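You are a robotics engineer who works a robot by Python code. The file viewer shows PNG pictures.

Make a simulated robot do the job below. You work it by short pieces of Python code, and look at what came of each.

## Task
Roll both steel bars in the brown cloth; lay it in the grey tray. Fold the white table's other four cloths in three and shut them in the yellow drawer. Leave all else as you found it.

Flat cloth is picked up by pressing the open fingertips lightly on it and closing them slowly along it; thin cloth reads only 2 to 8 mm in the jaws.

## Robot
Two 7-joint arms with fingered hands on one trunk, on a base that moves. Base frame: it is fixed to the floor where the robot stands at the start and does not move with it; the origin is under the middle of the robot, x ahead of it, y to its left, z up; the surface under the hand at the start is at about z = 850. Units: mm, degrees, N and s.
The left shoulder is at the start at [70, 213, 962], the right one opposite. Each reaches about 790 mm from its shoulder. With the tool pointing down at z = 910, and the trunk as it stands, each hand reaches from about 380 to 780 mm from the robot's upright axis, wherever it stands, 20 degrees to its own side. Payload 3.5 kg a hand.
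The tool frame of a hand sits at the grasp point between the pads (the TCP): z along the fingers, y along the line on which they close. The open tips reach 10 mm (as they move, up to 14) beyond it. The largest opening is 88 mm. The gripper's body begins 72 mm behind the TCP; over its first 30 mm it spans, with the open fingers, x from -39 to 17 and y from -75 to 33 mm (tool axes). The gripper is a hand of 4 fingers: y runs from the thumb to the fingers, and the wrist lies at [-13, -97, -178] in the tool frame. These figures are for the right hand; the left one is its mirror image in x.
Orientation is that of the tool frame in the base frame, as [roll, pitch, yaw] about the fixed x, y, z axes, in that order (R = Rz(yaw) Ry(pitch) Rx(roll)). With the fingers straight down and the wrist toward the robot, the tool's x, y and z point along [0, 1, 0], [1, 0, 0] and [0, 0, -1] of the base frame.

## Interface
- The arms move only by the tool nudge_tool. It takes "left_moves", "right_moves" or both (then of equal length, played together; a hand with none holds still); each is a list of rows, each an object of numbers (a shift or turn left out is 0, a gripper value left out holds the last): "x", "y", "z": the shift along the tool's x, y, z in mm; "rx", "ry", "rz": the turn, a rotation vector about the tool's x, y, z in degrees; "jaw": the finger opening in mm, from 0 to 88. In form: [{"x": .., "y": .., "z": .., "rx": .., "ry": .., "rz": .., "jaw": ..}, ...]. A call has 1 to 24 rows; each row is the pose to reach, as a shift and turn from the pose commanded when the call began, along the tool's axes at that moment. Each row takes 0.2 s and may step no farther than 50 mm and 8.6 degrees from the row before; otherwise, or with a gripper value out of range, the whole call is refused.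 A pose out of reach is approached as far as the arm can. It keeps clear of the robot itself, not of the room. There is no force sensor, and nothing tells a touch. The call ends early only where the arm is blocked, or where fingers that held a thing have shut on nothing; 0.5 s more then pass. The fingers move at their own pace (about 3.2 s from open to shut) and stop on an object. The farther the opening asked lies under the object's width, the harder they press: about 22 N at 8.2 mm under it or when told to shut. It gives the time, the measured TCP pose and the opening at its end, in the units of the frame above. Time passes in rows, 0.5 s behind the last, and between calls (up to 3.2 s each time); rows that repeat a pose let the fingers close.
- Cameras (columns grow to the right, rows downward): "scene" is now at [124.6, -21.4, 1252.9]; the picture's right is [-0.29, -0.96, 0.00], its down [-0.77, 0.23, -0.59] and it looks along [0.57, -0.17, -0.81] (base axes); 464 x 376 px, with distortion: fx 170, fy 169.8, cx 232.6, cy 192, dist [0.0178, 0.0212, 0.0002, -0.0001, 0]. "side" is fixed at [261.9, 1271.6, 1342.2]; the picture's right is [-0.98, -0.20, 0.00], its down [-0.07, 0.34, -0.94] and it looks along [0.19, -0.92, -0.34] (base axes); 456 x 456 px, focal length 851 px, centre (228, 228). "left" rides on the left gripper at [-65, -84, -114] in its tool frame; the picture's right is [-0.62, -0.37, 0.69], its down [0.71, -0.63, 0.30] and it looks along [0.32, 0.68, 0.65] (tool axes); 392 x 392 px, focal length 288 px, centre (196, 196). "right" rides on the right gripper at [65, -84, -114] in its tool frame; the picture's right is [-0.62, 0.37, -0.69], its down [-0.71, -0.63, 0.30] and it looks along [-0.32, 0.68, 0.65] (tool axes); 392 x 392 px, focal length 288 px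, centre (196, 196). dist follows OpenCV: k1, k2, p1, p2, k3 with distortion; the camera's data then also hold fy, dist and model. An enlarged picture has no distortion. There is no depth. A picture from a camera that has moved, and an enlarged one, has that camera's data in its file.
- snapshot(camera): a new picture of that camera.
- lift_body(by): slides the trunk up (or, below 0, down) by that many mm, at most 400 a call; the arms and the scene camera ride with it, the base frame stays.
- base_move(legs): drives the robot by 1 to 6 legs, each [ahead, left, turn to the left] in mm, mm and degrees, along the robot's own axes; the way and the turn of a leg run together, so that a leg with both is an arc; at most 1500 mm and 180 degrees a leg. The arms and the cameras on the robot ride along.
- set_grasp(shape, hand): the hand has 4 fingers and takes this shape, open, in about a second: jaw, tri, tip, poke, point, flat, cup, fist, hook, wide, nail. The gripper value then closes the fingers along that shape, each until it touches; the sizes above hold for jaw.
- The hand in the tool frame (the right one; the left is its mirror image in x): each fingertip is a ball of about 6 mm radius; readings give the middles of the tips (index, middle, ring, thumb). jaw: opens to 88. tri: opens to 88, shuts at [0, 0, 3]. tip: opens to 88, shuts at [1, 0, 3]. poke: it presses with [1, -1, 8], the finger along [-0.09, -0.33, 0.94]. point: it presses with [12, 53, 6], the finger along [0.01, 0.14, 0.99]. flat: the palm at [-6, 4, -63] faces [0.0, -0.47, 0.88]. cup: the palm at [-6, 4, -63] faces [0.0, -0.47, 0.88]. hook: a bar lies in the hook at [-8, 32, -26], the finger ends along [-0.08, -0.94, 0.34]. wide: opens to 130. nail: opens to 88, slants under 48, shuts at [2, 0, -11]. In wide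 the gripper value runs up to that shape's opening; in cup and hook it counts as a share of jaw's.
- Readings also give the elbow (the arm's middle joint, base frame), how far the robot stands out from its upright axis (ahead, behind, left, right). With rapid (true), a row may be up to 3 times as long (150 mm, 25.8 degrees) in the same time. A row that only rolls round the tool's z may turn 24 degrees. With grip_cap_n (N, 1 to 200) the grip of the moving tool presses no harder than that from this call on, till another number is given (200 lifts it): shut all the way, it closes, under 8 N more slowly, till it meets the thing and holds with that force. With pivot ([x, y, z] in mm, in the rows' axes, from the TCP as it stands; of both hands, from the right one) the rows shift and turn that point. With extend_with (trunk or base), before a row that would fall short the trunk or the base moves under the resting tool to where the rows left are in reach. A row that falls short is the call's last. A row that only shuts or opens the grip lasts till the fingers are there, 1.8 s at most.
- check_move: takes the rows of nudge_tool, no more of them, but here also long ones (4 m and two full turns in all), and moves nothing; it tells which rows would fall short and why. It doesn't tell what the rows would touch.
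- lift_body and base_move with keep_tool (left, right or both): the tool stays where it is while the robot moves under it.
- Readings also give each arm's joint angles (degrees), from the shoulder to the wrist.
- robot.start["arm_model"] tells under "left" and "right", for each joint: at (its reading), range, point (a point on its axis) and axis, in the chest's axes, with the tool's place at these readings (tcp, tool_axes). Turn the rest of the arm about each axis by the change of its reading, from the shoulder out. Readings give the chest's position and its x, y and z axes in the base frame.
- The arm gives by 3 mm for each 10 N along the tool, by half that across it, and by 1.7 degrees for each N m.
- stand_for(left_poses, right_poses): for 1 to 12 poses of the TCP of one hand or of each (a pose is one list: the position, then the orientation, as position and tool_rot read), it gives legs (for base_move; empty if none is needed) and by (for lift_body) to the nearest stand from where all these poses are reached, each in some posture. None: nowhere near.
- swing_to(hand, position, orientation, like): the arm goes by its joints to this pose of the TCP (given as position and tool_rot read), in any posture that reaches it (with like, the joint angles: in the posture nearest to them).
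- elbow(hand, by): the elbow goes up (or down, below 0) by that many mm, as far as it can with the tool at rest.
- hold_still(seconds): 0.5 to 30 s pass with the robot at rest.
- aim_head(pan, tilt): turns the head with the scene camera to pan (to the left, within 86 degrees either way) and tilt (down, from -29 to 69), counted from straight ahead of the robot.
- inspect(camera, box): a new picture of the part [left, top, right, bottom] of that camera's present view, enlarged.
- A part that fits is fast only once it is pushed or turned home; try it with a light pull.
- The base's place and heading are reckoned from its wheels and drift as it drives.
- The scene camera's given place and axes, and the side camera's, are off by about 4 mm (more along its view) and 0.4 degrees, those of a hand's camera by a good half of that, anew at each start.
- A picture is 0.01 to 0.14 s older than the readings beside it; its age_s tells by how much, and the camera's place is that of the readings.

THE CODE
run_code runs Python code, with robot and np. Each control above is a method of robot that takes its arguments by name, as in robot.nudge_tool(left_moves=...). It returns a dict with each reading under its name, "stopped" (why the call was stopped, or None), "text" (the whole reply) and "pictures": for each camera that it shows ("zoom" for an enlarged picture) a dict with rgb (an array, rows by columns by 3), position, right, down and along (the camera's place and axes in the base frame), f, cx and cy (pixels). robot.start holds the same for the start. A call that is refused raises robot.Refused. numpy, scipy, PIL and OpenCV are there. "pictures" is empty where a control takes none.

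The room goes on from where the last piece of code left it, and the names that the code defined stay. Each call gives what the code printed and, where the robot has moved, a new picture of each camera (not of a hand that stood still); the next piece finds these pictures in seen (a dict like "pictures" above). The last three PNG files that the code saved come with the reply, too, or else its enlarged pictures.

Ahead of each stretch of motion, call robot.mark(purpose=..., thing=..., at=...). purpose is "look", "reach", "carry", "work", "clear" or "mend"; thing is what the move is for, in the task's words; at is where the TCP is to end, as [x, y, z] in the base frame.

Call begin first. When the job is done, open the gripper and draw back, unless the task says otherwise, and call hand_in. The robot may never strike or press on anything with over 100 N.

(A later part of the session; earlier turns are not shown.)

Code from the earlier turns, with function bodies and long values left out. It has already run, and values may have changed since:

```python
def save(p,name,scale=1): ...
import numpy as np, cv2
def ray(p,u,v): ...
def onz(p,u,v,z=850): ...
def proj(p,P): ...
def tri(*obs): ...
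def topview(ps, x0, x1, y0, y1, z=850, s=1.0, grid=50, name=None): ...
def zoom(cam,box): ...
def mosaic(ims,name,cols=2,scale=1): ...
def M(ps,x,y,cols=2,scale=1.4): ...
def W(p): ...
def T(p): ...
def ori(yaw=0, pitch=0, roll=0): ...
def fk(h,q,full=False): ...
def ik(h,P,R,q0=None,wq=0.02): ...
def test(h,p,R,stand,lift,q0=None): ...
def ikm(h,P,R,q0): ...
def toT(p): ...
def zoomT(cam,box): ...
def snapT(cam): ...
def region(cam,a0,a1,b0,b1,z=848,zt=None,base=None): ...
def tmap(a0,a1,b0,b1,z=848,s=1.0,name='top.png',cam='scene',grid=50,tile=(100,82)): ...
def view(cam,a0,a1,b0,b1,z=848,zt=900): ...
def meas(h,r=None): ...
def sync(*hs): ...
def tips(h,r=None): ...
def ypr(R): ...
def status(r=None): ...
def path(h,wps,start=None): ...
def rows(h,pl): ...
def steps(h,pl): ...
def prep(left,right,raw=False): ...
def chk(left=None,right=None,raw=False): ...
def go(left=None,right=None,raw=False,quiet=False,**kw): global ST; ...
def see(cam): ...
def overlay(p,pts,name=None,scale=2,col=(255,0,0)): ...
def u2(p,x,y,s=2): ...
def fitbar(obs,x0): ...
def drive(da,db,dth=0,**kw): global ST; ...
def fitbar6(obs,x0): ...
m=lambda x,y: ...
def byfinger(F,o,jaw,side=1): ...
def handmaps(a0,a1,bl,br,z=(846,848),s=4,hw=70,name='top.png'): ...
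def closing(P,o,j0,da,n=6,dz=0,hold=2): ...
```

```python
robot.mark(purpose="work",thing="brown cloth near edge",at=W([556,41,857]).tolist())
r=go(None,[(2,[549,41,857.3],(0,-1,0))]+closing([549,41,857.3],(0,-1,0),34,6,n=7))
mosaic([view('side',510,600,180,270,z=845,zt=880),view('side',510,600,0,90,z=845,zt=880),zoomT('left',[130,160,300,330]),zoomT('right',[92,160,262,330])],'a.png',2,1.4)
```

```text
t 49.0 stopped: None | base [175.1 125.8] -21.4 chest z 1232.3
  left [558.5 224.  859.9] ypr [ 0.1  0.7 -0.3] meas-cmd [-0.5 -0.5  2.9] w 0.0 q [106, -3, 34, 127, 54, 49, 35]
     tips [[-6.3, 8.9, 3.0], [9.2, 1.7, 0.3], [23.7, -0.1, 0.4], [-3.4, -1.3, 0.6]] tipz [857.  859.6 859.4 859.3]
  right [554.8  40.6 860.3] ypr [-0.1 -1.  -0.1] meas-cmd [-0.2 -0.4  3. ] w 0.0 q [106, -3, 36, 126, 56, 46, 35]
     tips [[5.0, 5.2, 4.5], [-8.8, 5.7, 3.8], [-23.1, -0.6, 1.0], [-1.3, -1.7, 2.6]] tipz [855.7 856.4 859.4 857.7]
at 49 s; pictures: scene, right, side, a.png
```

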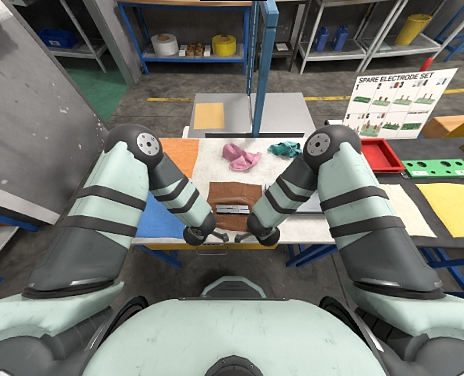

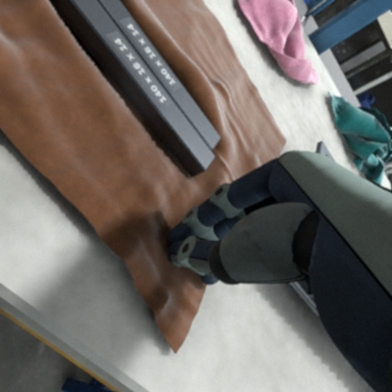

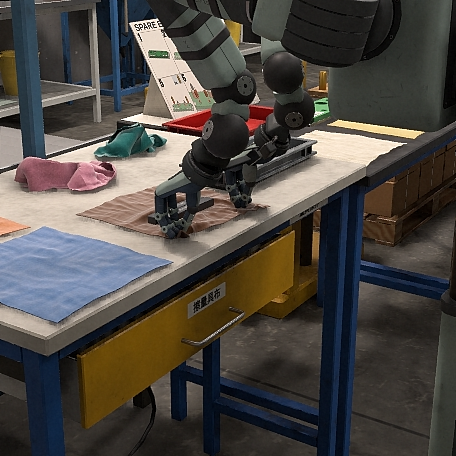

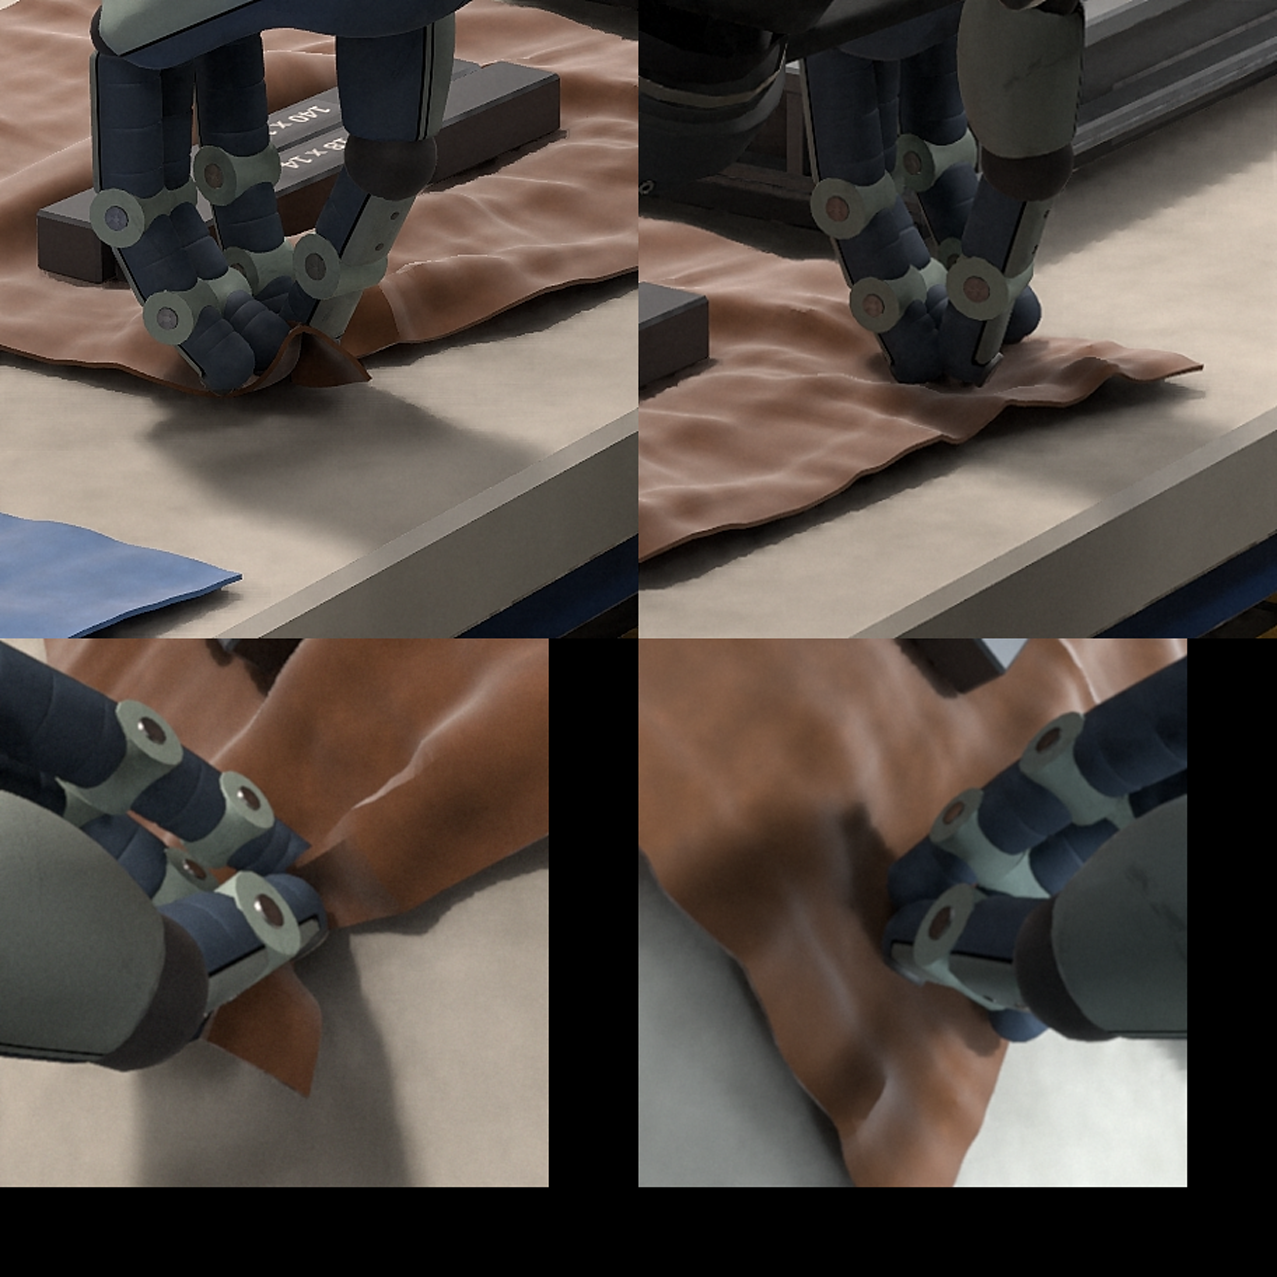

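```python
robot.mark(purpose="mend",thing="brown cloth near edge",at=W([531,43,864]).tolist())
r=go(None,[(1,[554,41,866],(0,-0.5,0),34),(6,[531,43,865])])
handmaps(480,640,215,50,z=(852,853))
mosaic([view('side',500,590,180,270,z=845,zt=880),view('side',500,590,0,90,z=845,zt=880)],'a.png',2,1.4)
```

```text
t 50.8 stopped: None | base [175.2 125.9] -21.4 chest z 1232.0
  left [558.7 224.1 859.9] ypr [ 0.1  0.6 -0.3] meas-cmd [-0.3 -0.4  2.9] w 0.0 q [106, -3, 34, 127, 54, 49, 35]
     tips [[-5.9, 8.9, 4.8], [9.2, 1.7, 0.3], [23.7, -0.1, 0.4], [-3.4, -1.3, 0.6]] tipz [855.2 859.6 859.4 859.3]
  right [531.2  42.9 865.4] ypr [-0.1 -0.5 -0.1] meas-cmd [ 0.2 -0.1  0.4] w 34.0 q [105, -9, 37, 131, 64, 47, 49]
     tips [[5.0, 23.0, 3.1], [-9.6, 22.2, 2.6], [-23.6, 23.1, -0.3], [-1.1, -22.8, 1.4]] tipz [862.1 862.6 865.5 864.2]
at 51 s; pictures: scene, right, side, top.png, a.png
```

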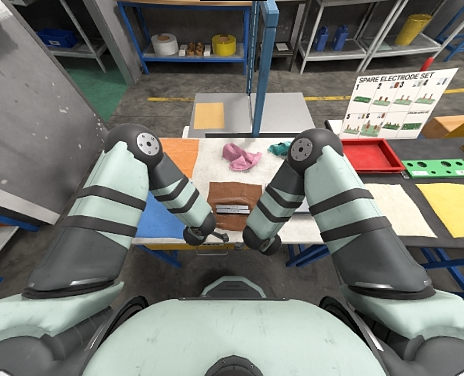

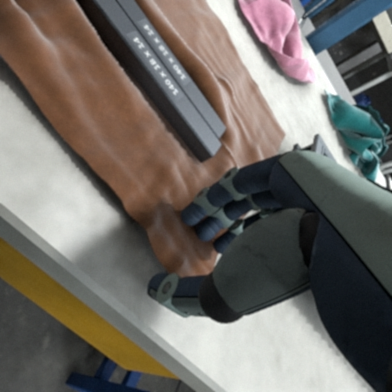

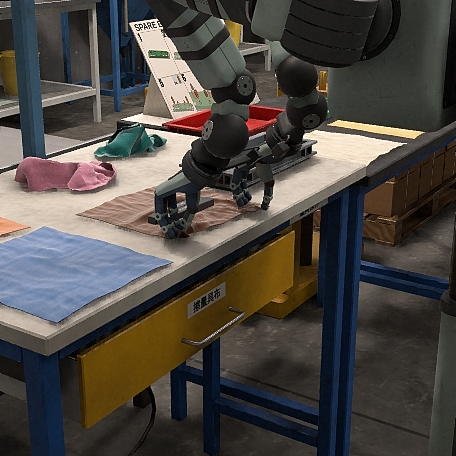

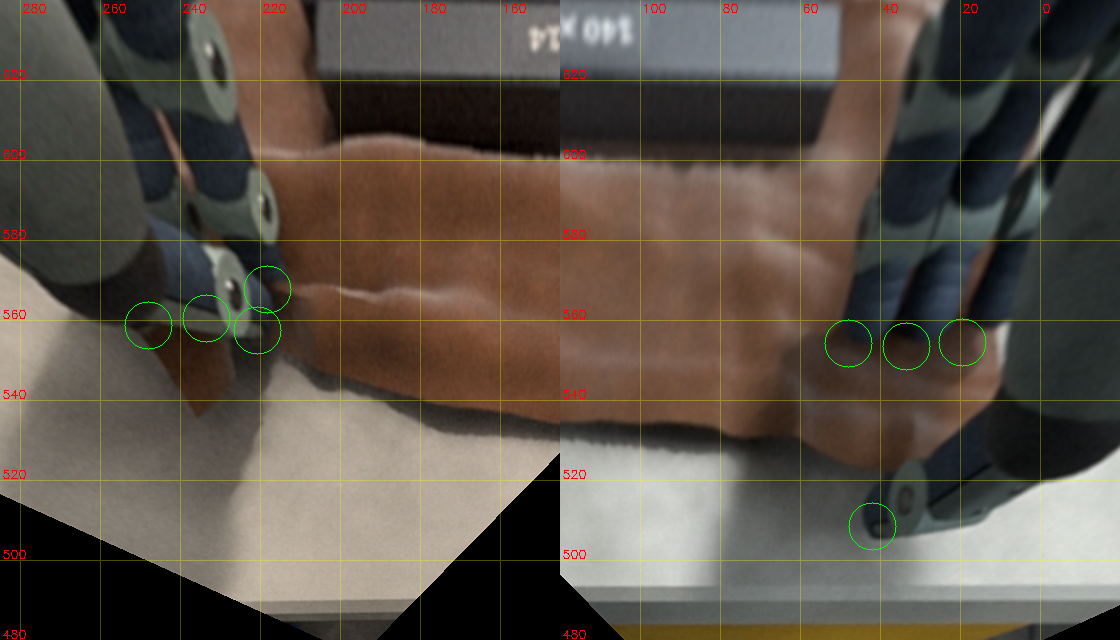

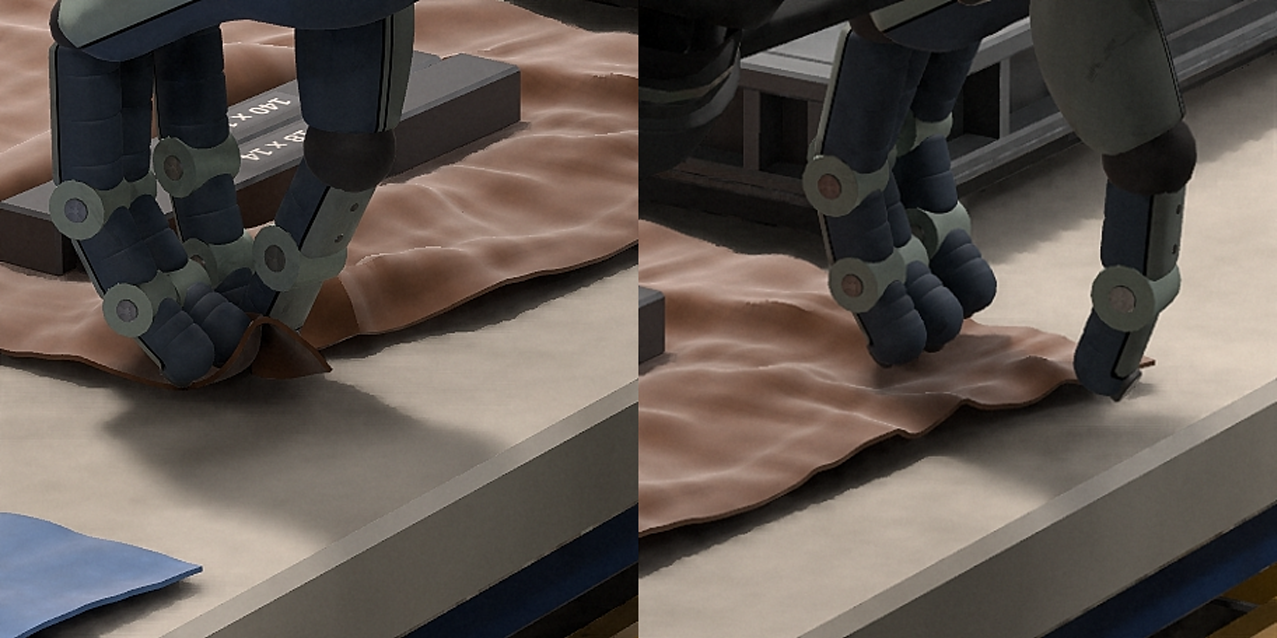

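```python
robot.mark(purpose="work",thing="brown cloth near edge",at=W([552,43,857]).tolist())
wp=[(2,[537,43,856.5],(0,-0.5,0))]+[(1,[537+2*k,43,856.5],None,34-4*k) for k in range(1,6)]
r=go(None,wp)
mosaic([view('side',500,590,0,90,z=845,zt=880),zoomT('right',[92,160,262,330])],'a.png',2,1.4)
```

```text
t 52.7 stopped: None | base [175.1 125.8] -21.4 chest z 1230.1
  left [558.5 224.  860. ] ypr [ 0.1  0.7 -0.3] meas-cmd [-0.5 -0.5  3. ] w 0.0 q [106, -3, 34, 127, 54, 49, 35]
     tips [[-5.9, 8.9, 4.8], [8.0, 0.1, 0.5], [23.7, -0.1, 0.4], [-4.4, -0.2, 1.5]] tipz [855.3 859.5 859.5 858.5]
  right [546.9  43.2 858.8] ypr [-0.1 -0.4 -0.1] meas-cmd [-0.1  0.2  2.3] w 13.7 q [105, -6, 37, 128, 60, 47, 41]
     tips [[5.6, 10.8, 1.7], [-9.5, 11.3, 3.0], [-23.7, 13.1, -0.7], [0.1, -9.9, 0.4]] tipz [857.  855.7 859.4 858.5]
at 53 s; pictures: scene, right, side, a.png
```

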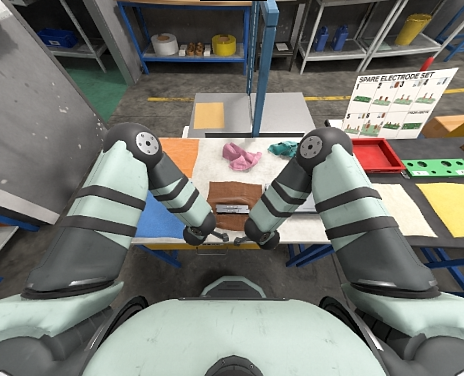

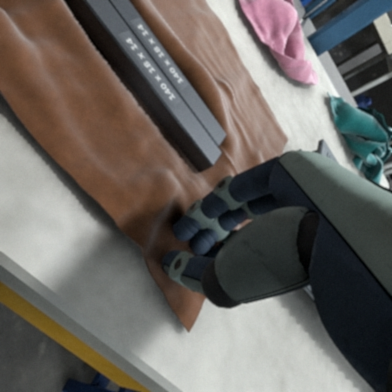

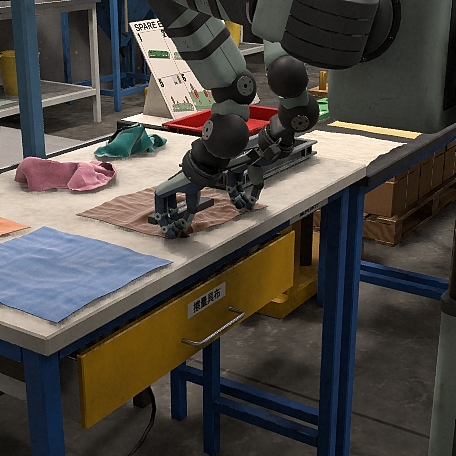

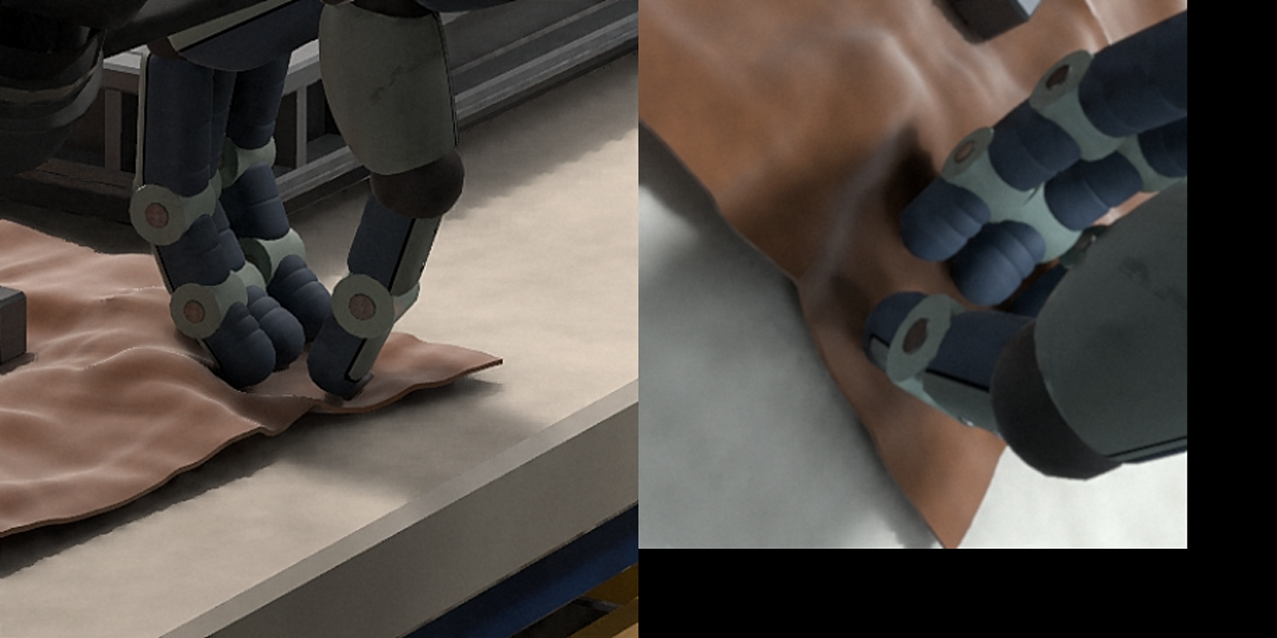

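```python
robot.mark(purpose="mend",thing="brown cloth near edge",at=W([551,38,858]).tolist())
r=go(None,[(1,[547,43,865],(0,0,0),66),(9,[551,38,865]),(2,[551,38,856.3])])
mosaic([view('side',500,600,0,90,z=845,zt=880),zoomT('right',[92,160,292,360])],'a.png',2,1.4)
handmaps(480,640,215,50,z=(852,853))
```

```text
t 55.6 stopped: None | base [175.2 125.9] -21.4 chest z 1230.2
  left [558.6 223.9 860. ] ypr [ 0.1  0.7 -0.3] meas-cmd [-0.4 -0.6  3. ] w 0.0 q [106, -3, 34, 127, 54, 49, 35]
     tips [[-5.9, 8.9, 4.8], [8.0, 0.1, 0.5], [23.7, -0.1, 0.4], [-4.4, -0.2, 1.5]] tipz [855.3 859.5 859.5 858.5]
  right [552.   38.1 859.1] ypr [-0.   0.5 -0.1] meas-cmd [1.  0.1 2.8] w 64.0 q [105, -5, 36, 127, 59, 48, 40]
     tips [[5.0, 37.8, 3.3], [-8.3, 39.1, 2.1], [-23.1, 38.6, -0.1], [0.6, -39.8, 1.3]] tipz [856.1 857.4 859.6 857.5]
at 56 s; pictures: scene, right, side, a.png, top.png
```

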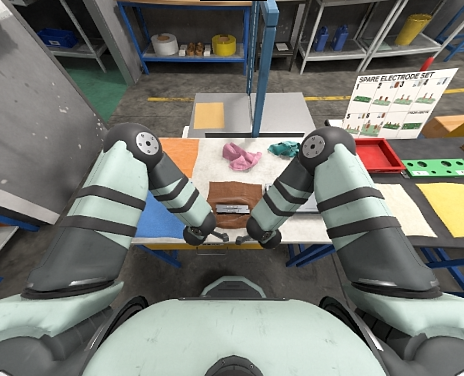

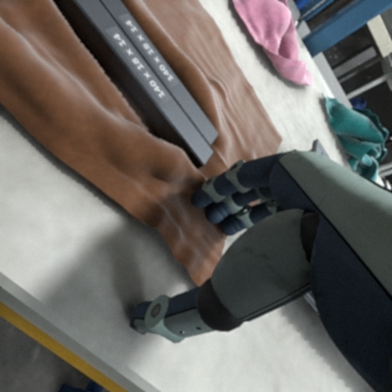

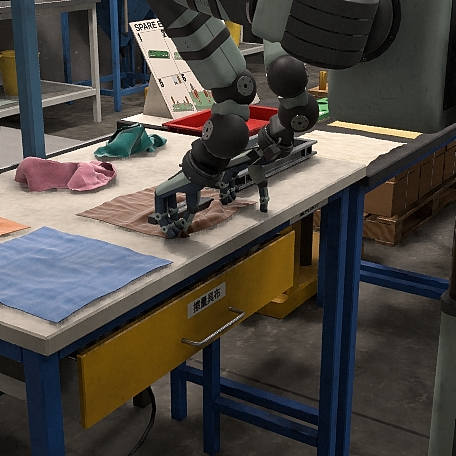

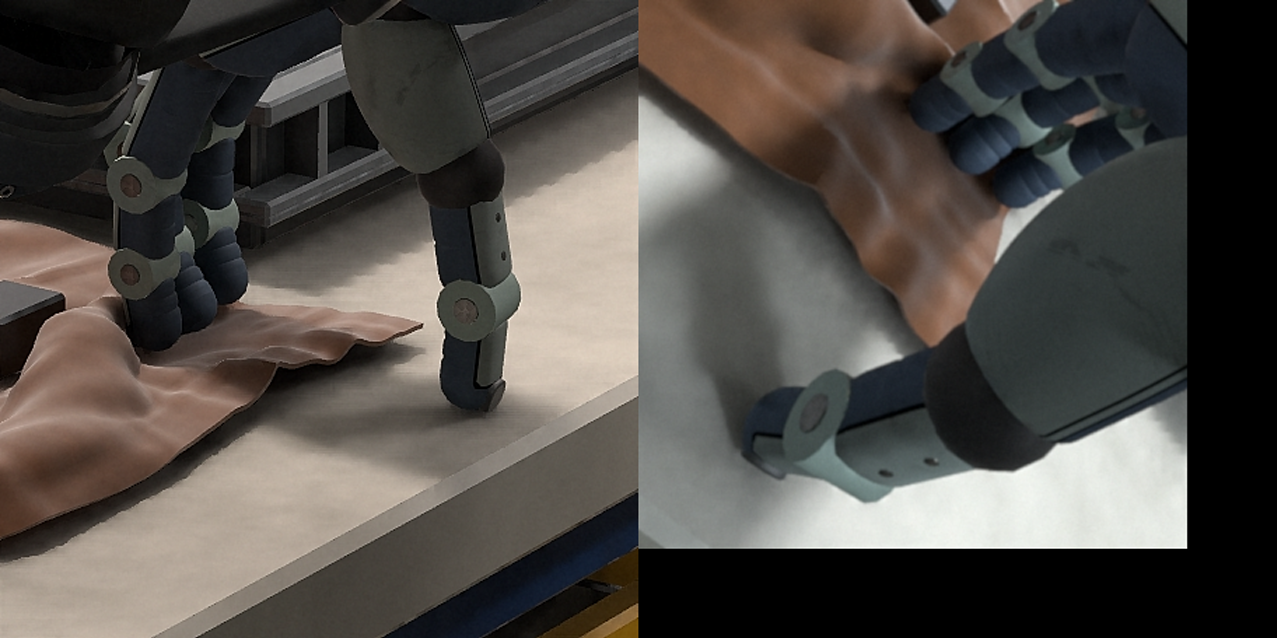

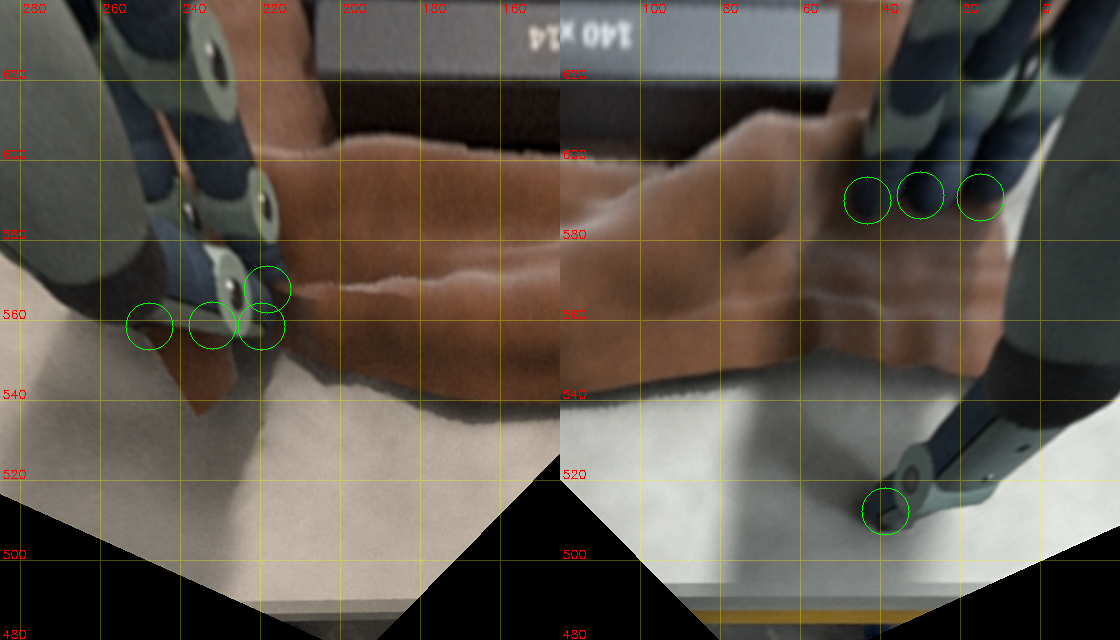

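```python
# fingers stay at a=590 while the raised thumb comes in over the hem
wp=[]
for k,(j,p) in enumerate([(60,-4),(54,-7),(48,-9),(42,-10),(36,-10),(30,-10),(25,-9),(25,-5)]):
    R=ori(0,p,0); wp.append((1,np.array([591,38,855.5])-R@np.array([0,j/2+6,3.]),(0,p,0),j))
wp.append((1,[572.5,38,856.3],(0,-1.5,0),25))
r=go(None,wp)
a1=[view('side',520,620,0,90,z=845,zt=880),zoomT('right',[92,160,262,330])]
wp=[(1,[572.5-1.75*k,38,856.3],None,25-3.5*k) for k in range(1,5)]
r=go(None,wp)
mosaic(a1+[view('side',520,620,0,90,z=845,zt=880),zoomT('right',[92,160,262,330])],'a.png',2,1.4)
```

```text
t 57.9 stopped: None | base [175.2 125.9] -21.4 chest z 1230.2
  left [558.6 223.8 860. ] ypr [ 0.1  0.6 -0.3] meas-cmd [-0.4 -0.7  3. ] w 0.0 q [106, -3, 34, 127, 54, 49, 35]
     tips [[-5.9, 8.9, 4.8], [8.0, 0.1, 0.5], [23.7, -0.1, 0.4], [-4.4, -0.2, 1.5]] tipz [855.3 859.5 859.5 858.5]
  right [573.6  37.9 859.6] ypr [-0.  -1.5  0.2] meas-cmd [ 1.1 -0.1  3.3] w 24.4 q [107, 1, 36, 124, 50, 44, 26]
     tips [[4.8, 14.8, 2.8], [-8.8, 17.3, 2.2], [-22.7, 16.8, -0.1], [0.2, -16.1, 2.4]] tipz [856.4 856.9 859.2 857.6]
t 59.2 stopped: None | base [175.1 125.8] -21.4 chest z 1230.1
  left [558.5 223.8 860. ] ypr [ 0.1  0.6 -0.3] meas-cmd [-0.5 -0.7  3. ] w 0.0 q [106, -3, 34, 127, 54, 49, 35]
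     tips [[-5.9, 8.9, 4.8], [8.0, 0.1, 0.5], [23.7, -0.1, 0.4], [-4.4, -0.2, 1.5]] tipz [855.3 859.5 859.5 858.5]
  right [566.3  37.6 859. ] ypr [-0.  -1.6  0.2] meas-cmd [ 0.8 -0.4  2.7] w 12.8 q [106, 0, 36, 125, 51, 45, 29]
     tips [[4.9, 9.3, 2.7], [-9.4, 11.0, 2.4], [-23.2, 10.9, 0.2], [0.2, -8.8, 2.0]] tipz [856.1 856.3 858.4 857.2]
at 59 s; pictures: scene, right, side, a.png
```

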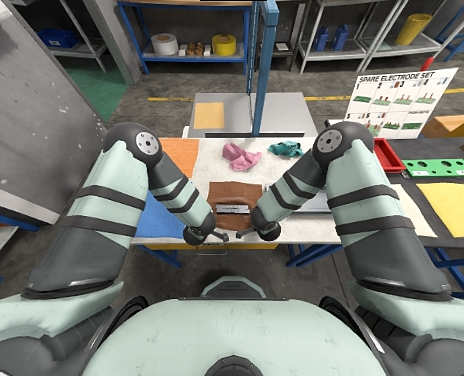

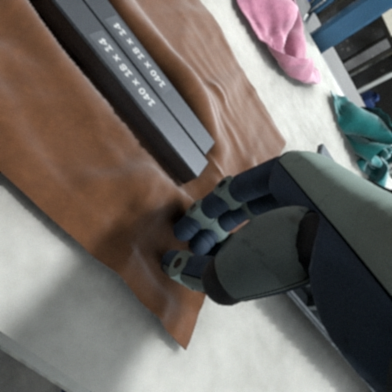

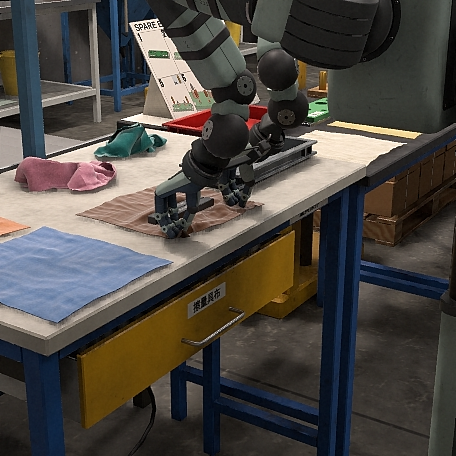

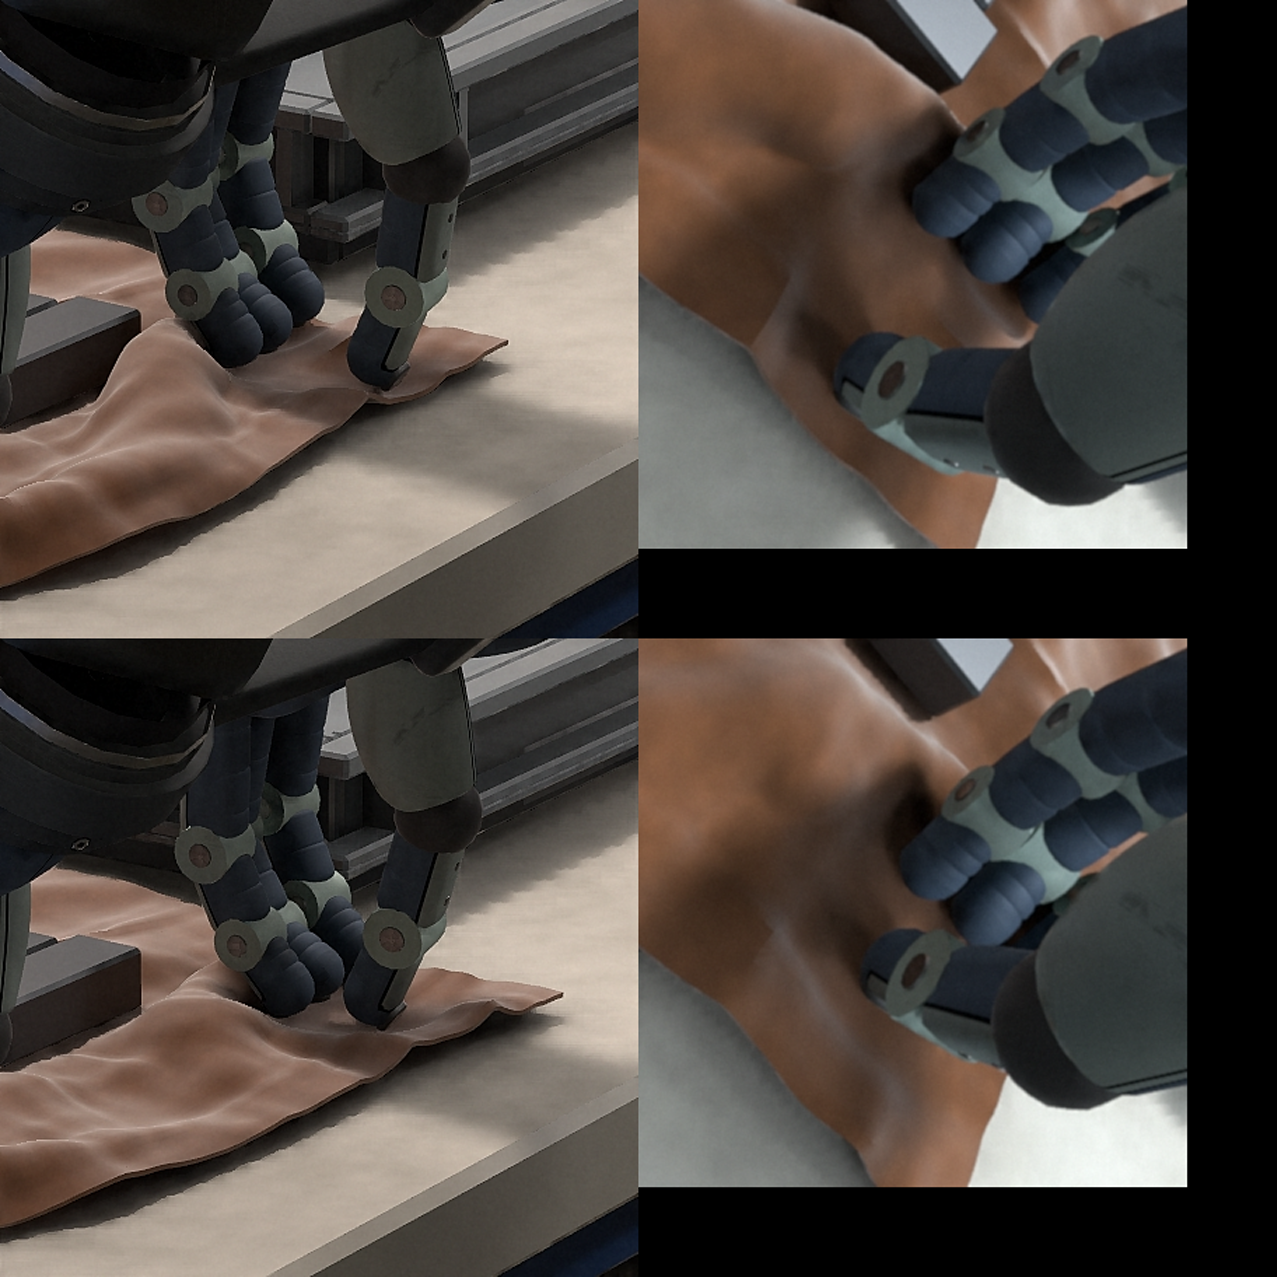

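```python
r=go(None,[(2,[564,38,876],(0,1,0)),(8,[558,40,872],None,54)])
mosaic([view('side',500,620,0,90,z=845,zt=880),zoomT('right',[92,160,292,360])],'a.png',2,1.4)
handmaps(480,640,215,50,z=(852,853))
```

```text
t 62.3 stopped: None | base [175.2 125.9] -21.4 chest z 1229.8
  left [558.7 223.7 860. ] ypr [ 0.1  0.6 -0.3] meas-cmd [-0.3 -0.8  3. ] w 0.0 q [106, -3, 34, 127, 54, 49, 35]
     tips [[-5.9, 8.9, 4.8], [8.0, 0.1, 0.5], [23.7, -0.1, 0.4], [-4.4, -0.2, 1.5]] tipz [855.3 859.5 859.5 858.5]
  right [557.6  39.5 872.4] ypr [-0.   0.7 -0.2] meas-cmd [-0.4 -0.5  0.4] w 54.0 q [108, -4, 37, 128, 59, 46, 39]
     tips [[5.4, 31.6, 3.4], [-9.0, 33.1, 2.7], [-23.6, 33.3, -0.5], [-0.1, -32.3, 3.3]] tipz [869.4 870.1 873.4 868.7]
at 62 s; pictures: scene, right, side, a.png, top.png
```

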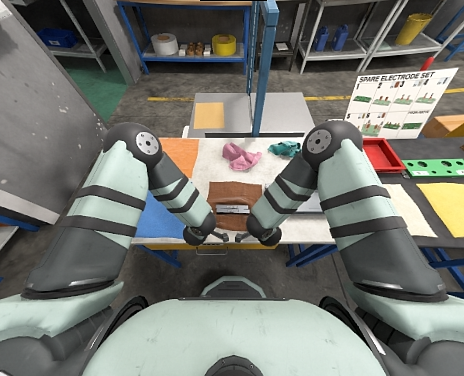

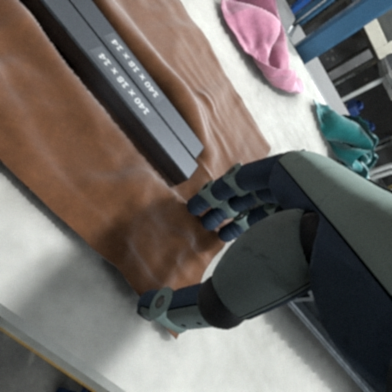

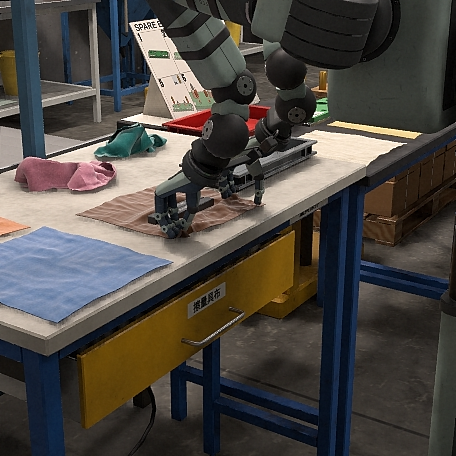

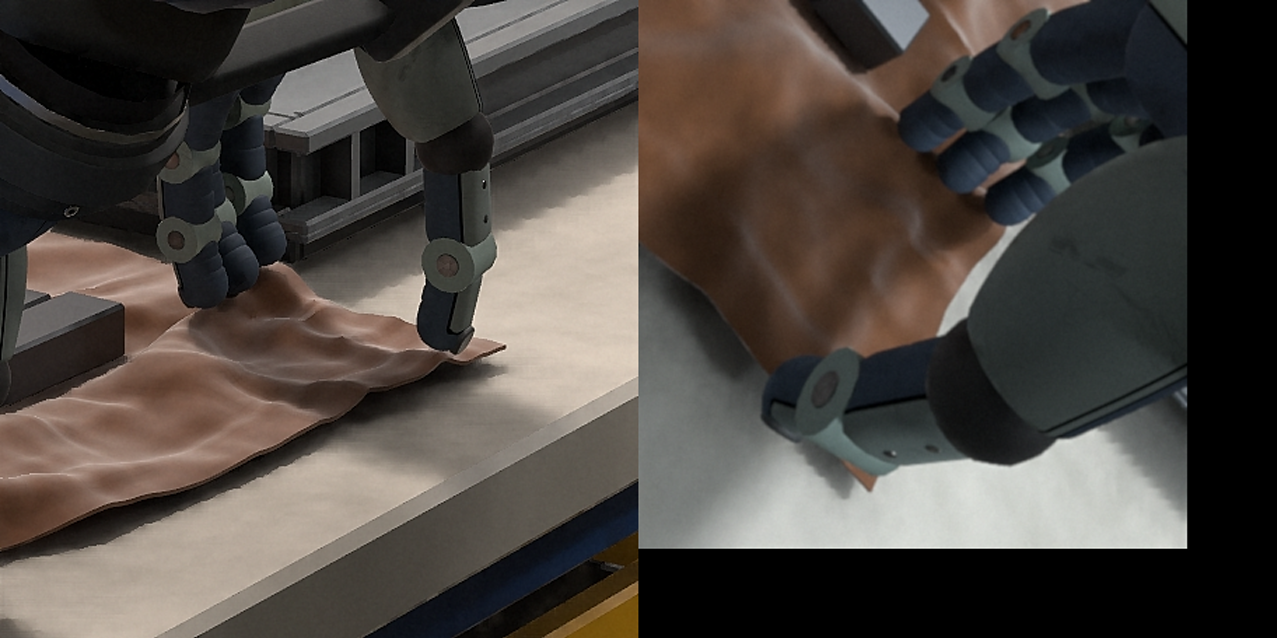

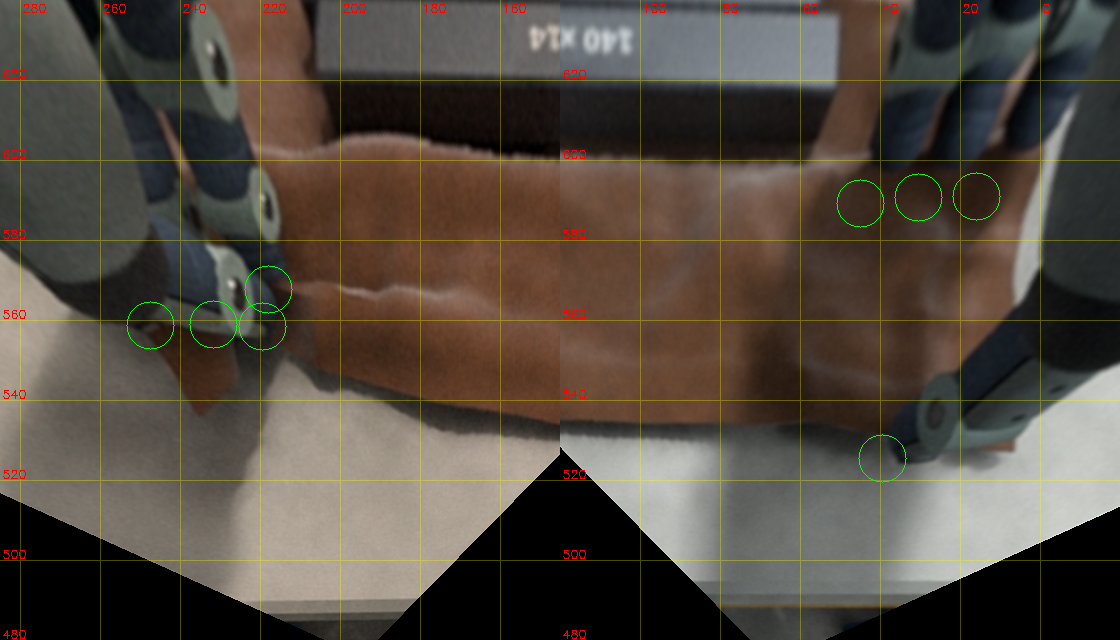

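```python
status()
robot.mark(purpose="work",thing="brown cloth near edge",at=W([570,40,857]).tolist())
wp=[(3,[556,40,856],(0,0.5,0))]
for k in range(1,9):
    wp.append((1,[556+1.5*k,40,856],(0,0.5-0.15*k,0),54-3*k))
r=go(None,wp)
mosaic([view('side',510,620,0,90,z=845,zt=880),zoomT('right',[92,160,282,350])],'a.png',2,1.4)
```

```text
t 62.3 stopped: None | base [175.2 125.9] -21.4 chest z 1229.8
  left [558.7 223.7 860. ] ypr [ 0.1  0.6 -0.3] meas-cmd [-0.3 -0.8  3. ] w 0.0 q [106, -3, 34, 127, 54, 49, 35]
     tips [[-5.9, 8.9, 4.8], [8.0, 0.1, 0.5], [23.7, -0.1, 0.4], [-4.4, -0.2, 1.5]] tipz [855.3 859.5 859.5 858.5]
  right [557.6  39.5 872.4] ypr [-0.   0.7 -0.2] meas-cmd [-0.4 -0.5  0.4] w 54.0 q [108, -4, 37, 128, 59, 46, 39]
     tips [[5.4, 31.6, 3.4], [-9.0, 33.1, 2.7], [-23.6, 33.3, -0.5], [-0.1, -32.3, 3.3]] tipz [869.4 870.1 873.4 868.7]
t 64.9 stopped: None | base [175.2 125.9] -21.4 chest z 1231.9
  left [558.5 223.8 860. ] ypr [ 0.1  0.6 -0.4] meas-cmd [-0.5 -0.7  3. ] w 0.0 q [106, -3, 34, 127, 54, 49, 35]
     tips [[-5.9, 8.9, 4.8], [8.0, 0.1, 0.5], [23.7, -0.1, 0.4], [-4.4, -0.2, 1.5]] tipz [855.3 859.4 859.4 858.5]
  right [569.8  40.  859. ] ypr [ 0.2 -0.1  0.1] meas-cmd [1.8 0.  3. ] w 25.0 q [106, -1, 36, 124, 53, 46, 30]
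     tips [[5.3, 15.2, 1.6], [-9.0, 18.6, 1.8], [-22.8, 16.4, 0.4], [0.4, -12.3, 0.8]] tipz [857.4 857.2 858.5 858.2]
at 65 s; pictures: scene, right, side, a.png
```

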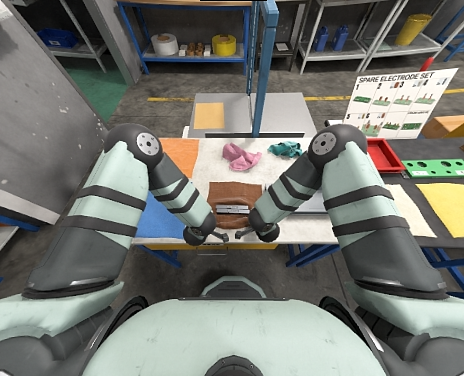

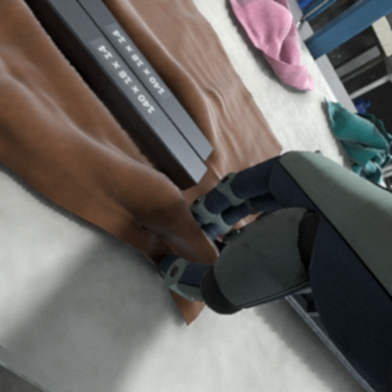

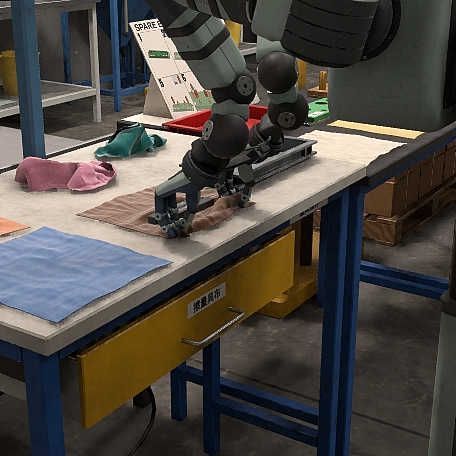

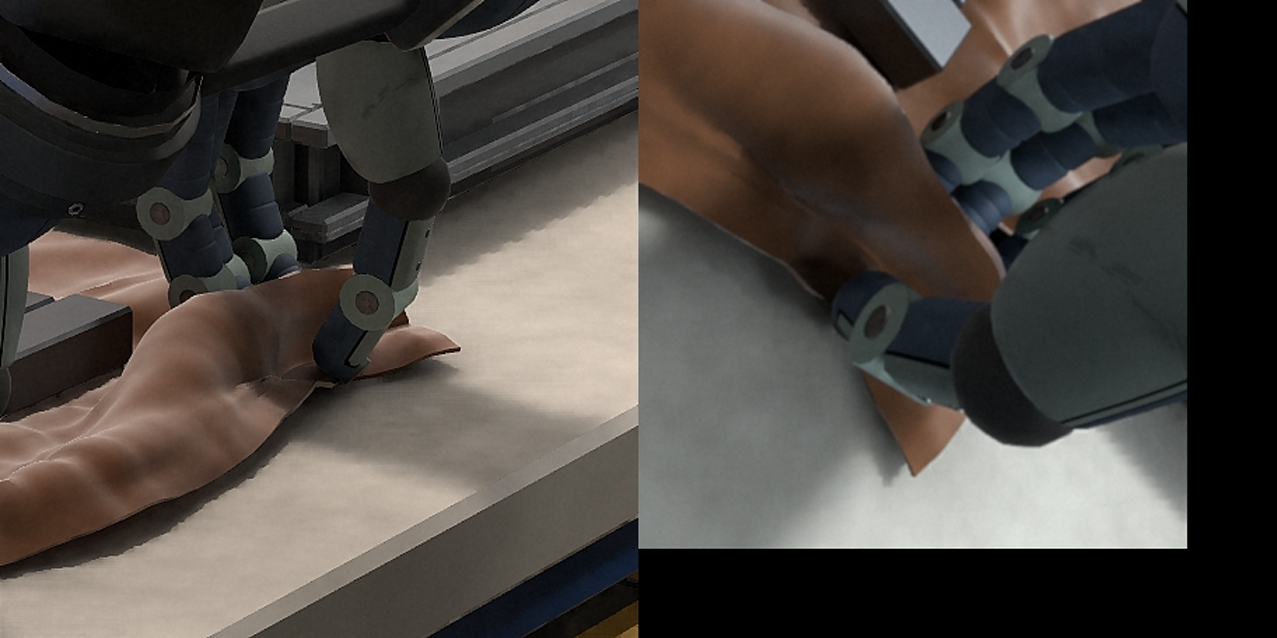

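```python
wp=[(1,[570,40,858],(0,2,0),22),(1,[570,40,861],(0,5,0),16),(1,[570,40,863],(0,6,0),10),(1,[570,40,864],None,4),(1,None,None,0),(2,None)]
r=go(None,wp,grip_cap_n=12)
a1=[view('side',520,630,0,90,z=845,zt=890),zoomT('right',[92,160,282,350])]
r=go([(4,[572,223,884],(0,-8,0))],[(4,[578,41,882],(0,-8,0))],grip_cap_n=12)
mosaic(a1+[view('side',520,640,0,260,z=845,zt=890),view('scene',480,800,-20,280)],'a.png',2,1.4)
```

```text
t 67.6 stopped: None | base [175.2 125.9] -21.4 chest z 1231.9
  left [558.8 223.9 860. ] ypr [ 0.1  0.6 -0.3] meas-cmd [-0.2 -0.6  3. ] w 0.0 q [106, -3, 34, 127, 54, 49, 35]
     tips [[-6.9, 8.7, 5.0], [8.0, 0.1, 0.5], [23.7, -0.1, 0.4], [-3.3, -0.9, 0.7]] tipz [855.1 859.5 859.5 859.3]
  right [570.   39.9 863.6] ypr [0.1 5.6 0.1] meas-cmd [-0.  -0.1 -0.4] w 6.7 q [103, -7, 35, 126, 64, 52, 45]
     tips [[4.7, 8.4, 2.8], [-8.9, 7.2, 1.8], [-22.9, 4.9, 0.9], [1.4, -0.9, 0.1]] tipz [861.6 862.5 863.1 863.4]
t 69.5 stopped: None | base [175.1 125.8] -21.4 chest z 1232.0
  left [571.8 222.5 884. ] ypr [-0.  -8.   0.1] meas-cmd [-0.2 -0.5  0. ] w 0.0 q [114, 5, 37, 125, 44, 33, 19]
     tips [[-6.1, 10.0, 5.5], [9.2, 1.0, 0.9], [23.8, -1.6, -0.5], [-1.8, 0.9, -0.5]] tipz [877.2 883.  884.8 884.4]
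  right [578.5  41.2 881.8] ypr [ 0.2 -8.  -0.1] meas-cmd [ 0.5  0.2 -0.2] w 5.9 q [112, 6, 39, 123, 46, 32, 18]
     tips [[4.7, 8.4, 2.8], [-8.9, 7.2, 1.8], [-22.5, 4.1, 0.9], [-0.3, -0.9, -0.2]] tipz [877.8 879.  880.4 882.1]
at 69 s; pictures: scene, right, left, side, a.png
```

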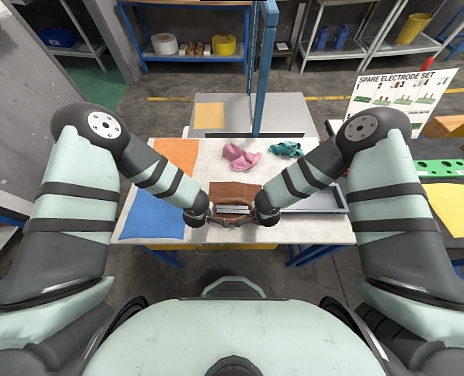

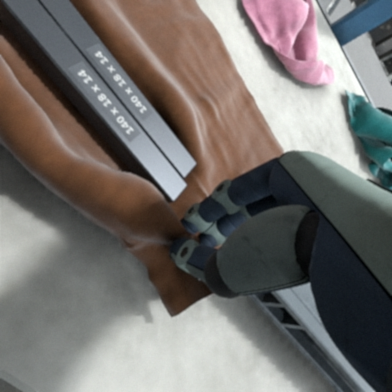

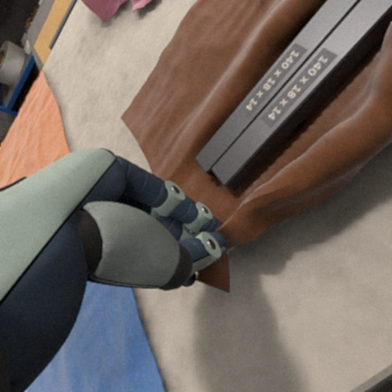

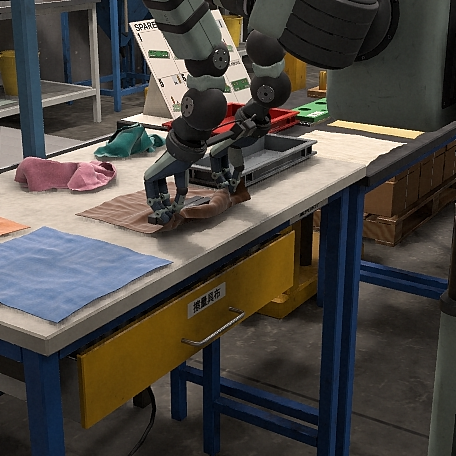

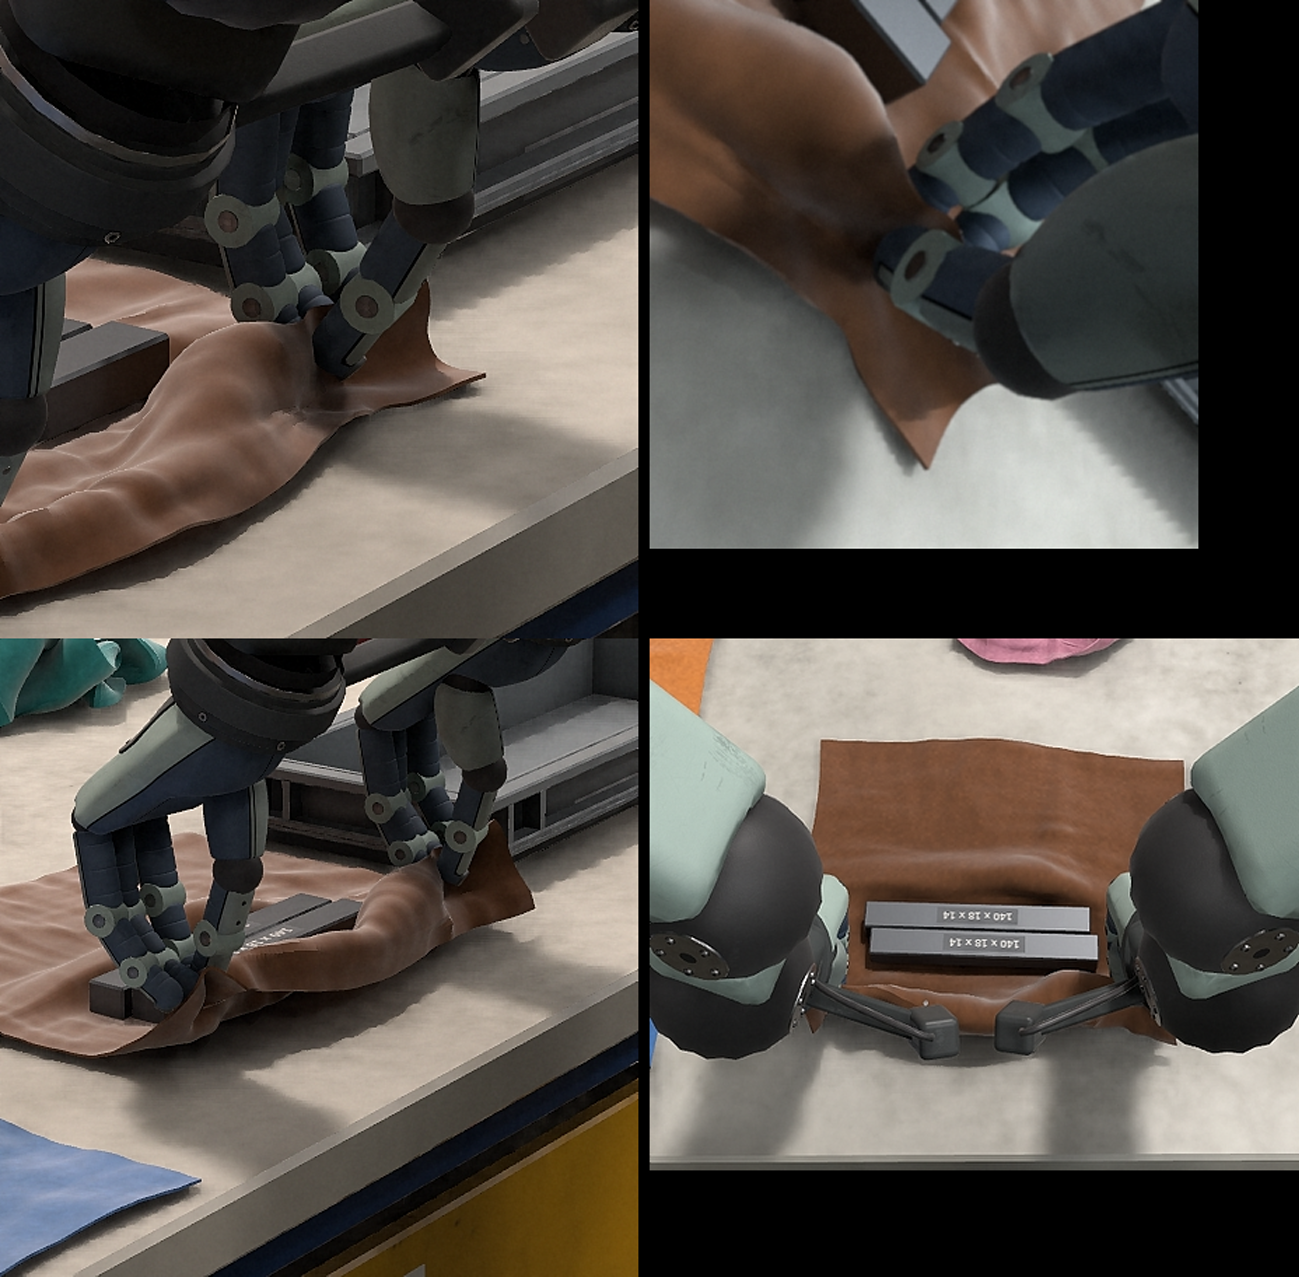

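```python
robot.mark(purpose="work",thing="brown cloth round the bars",at=W([640,41,878]).tolist())
L=[(3,[603,225,896],(0,-26,0)),(3,[634,226,886],(0,-46,0)),(2,[646,226,876],(0,-52,0))]
Rr=[(3,[604,39,890],(0,-26,0)),(3,[628,38,884],(0,-46,0)),(2,[638,38,876],(0,-52,0))]
r=go(L,Rr)
mosaic([view('side',560,700,140,280,z=845,zt=890),view('side',560,700,0,140,z=845,zt=890),view('scene',540,800,-20,280),snapT('left')],'a.png',2,1.4)
```

```text
t 71.6 stopped: None | base [175.1 125.8] -21.4 chest z 1231.9
  left [645.1 225.9 875.6] ypr [  0.1 -52.   -0. ] meas-cmd [-0.9 -0.1 -0.4] w 0.0 q [101, -2, 30, 64, 40, -47, -16]
     tips [[-6.1, 10.0, 5.5], [9.2, 1.0, 0.9], [23.8, -1.6, -0.5], [-1.5, 0.2, 1.3]] tipz [864.3 874.3 877.2 874.6]
  right [638.4  38.3 875.4] ypr [  0.1 -51.9  -0.2] meas-cmd [ 0.4  0.3 -0.6] w 5.9 q [101, -1, 32, 66, 42, -45, -17]
     tips [[4.7, 8.6, 3.1], [-8.9, 7.2, 1.8], [-22.5, 4.1, 0.9], [-0.3, -0.9, -0.2]] tipz [866.7 868.6 871.7 876.2]
at 72 s; pictures: scene, right, left, side, a.png
```

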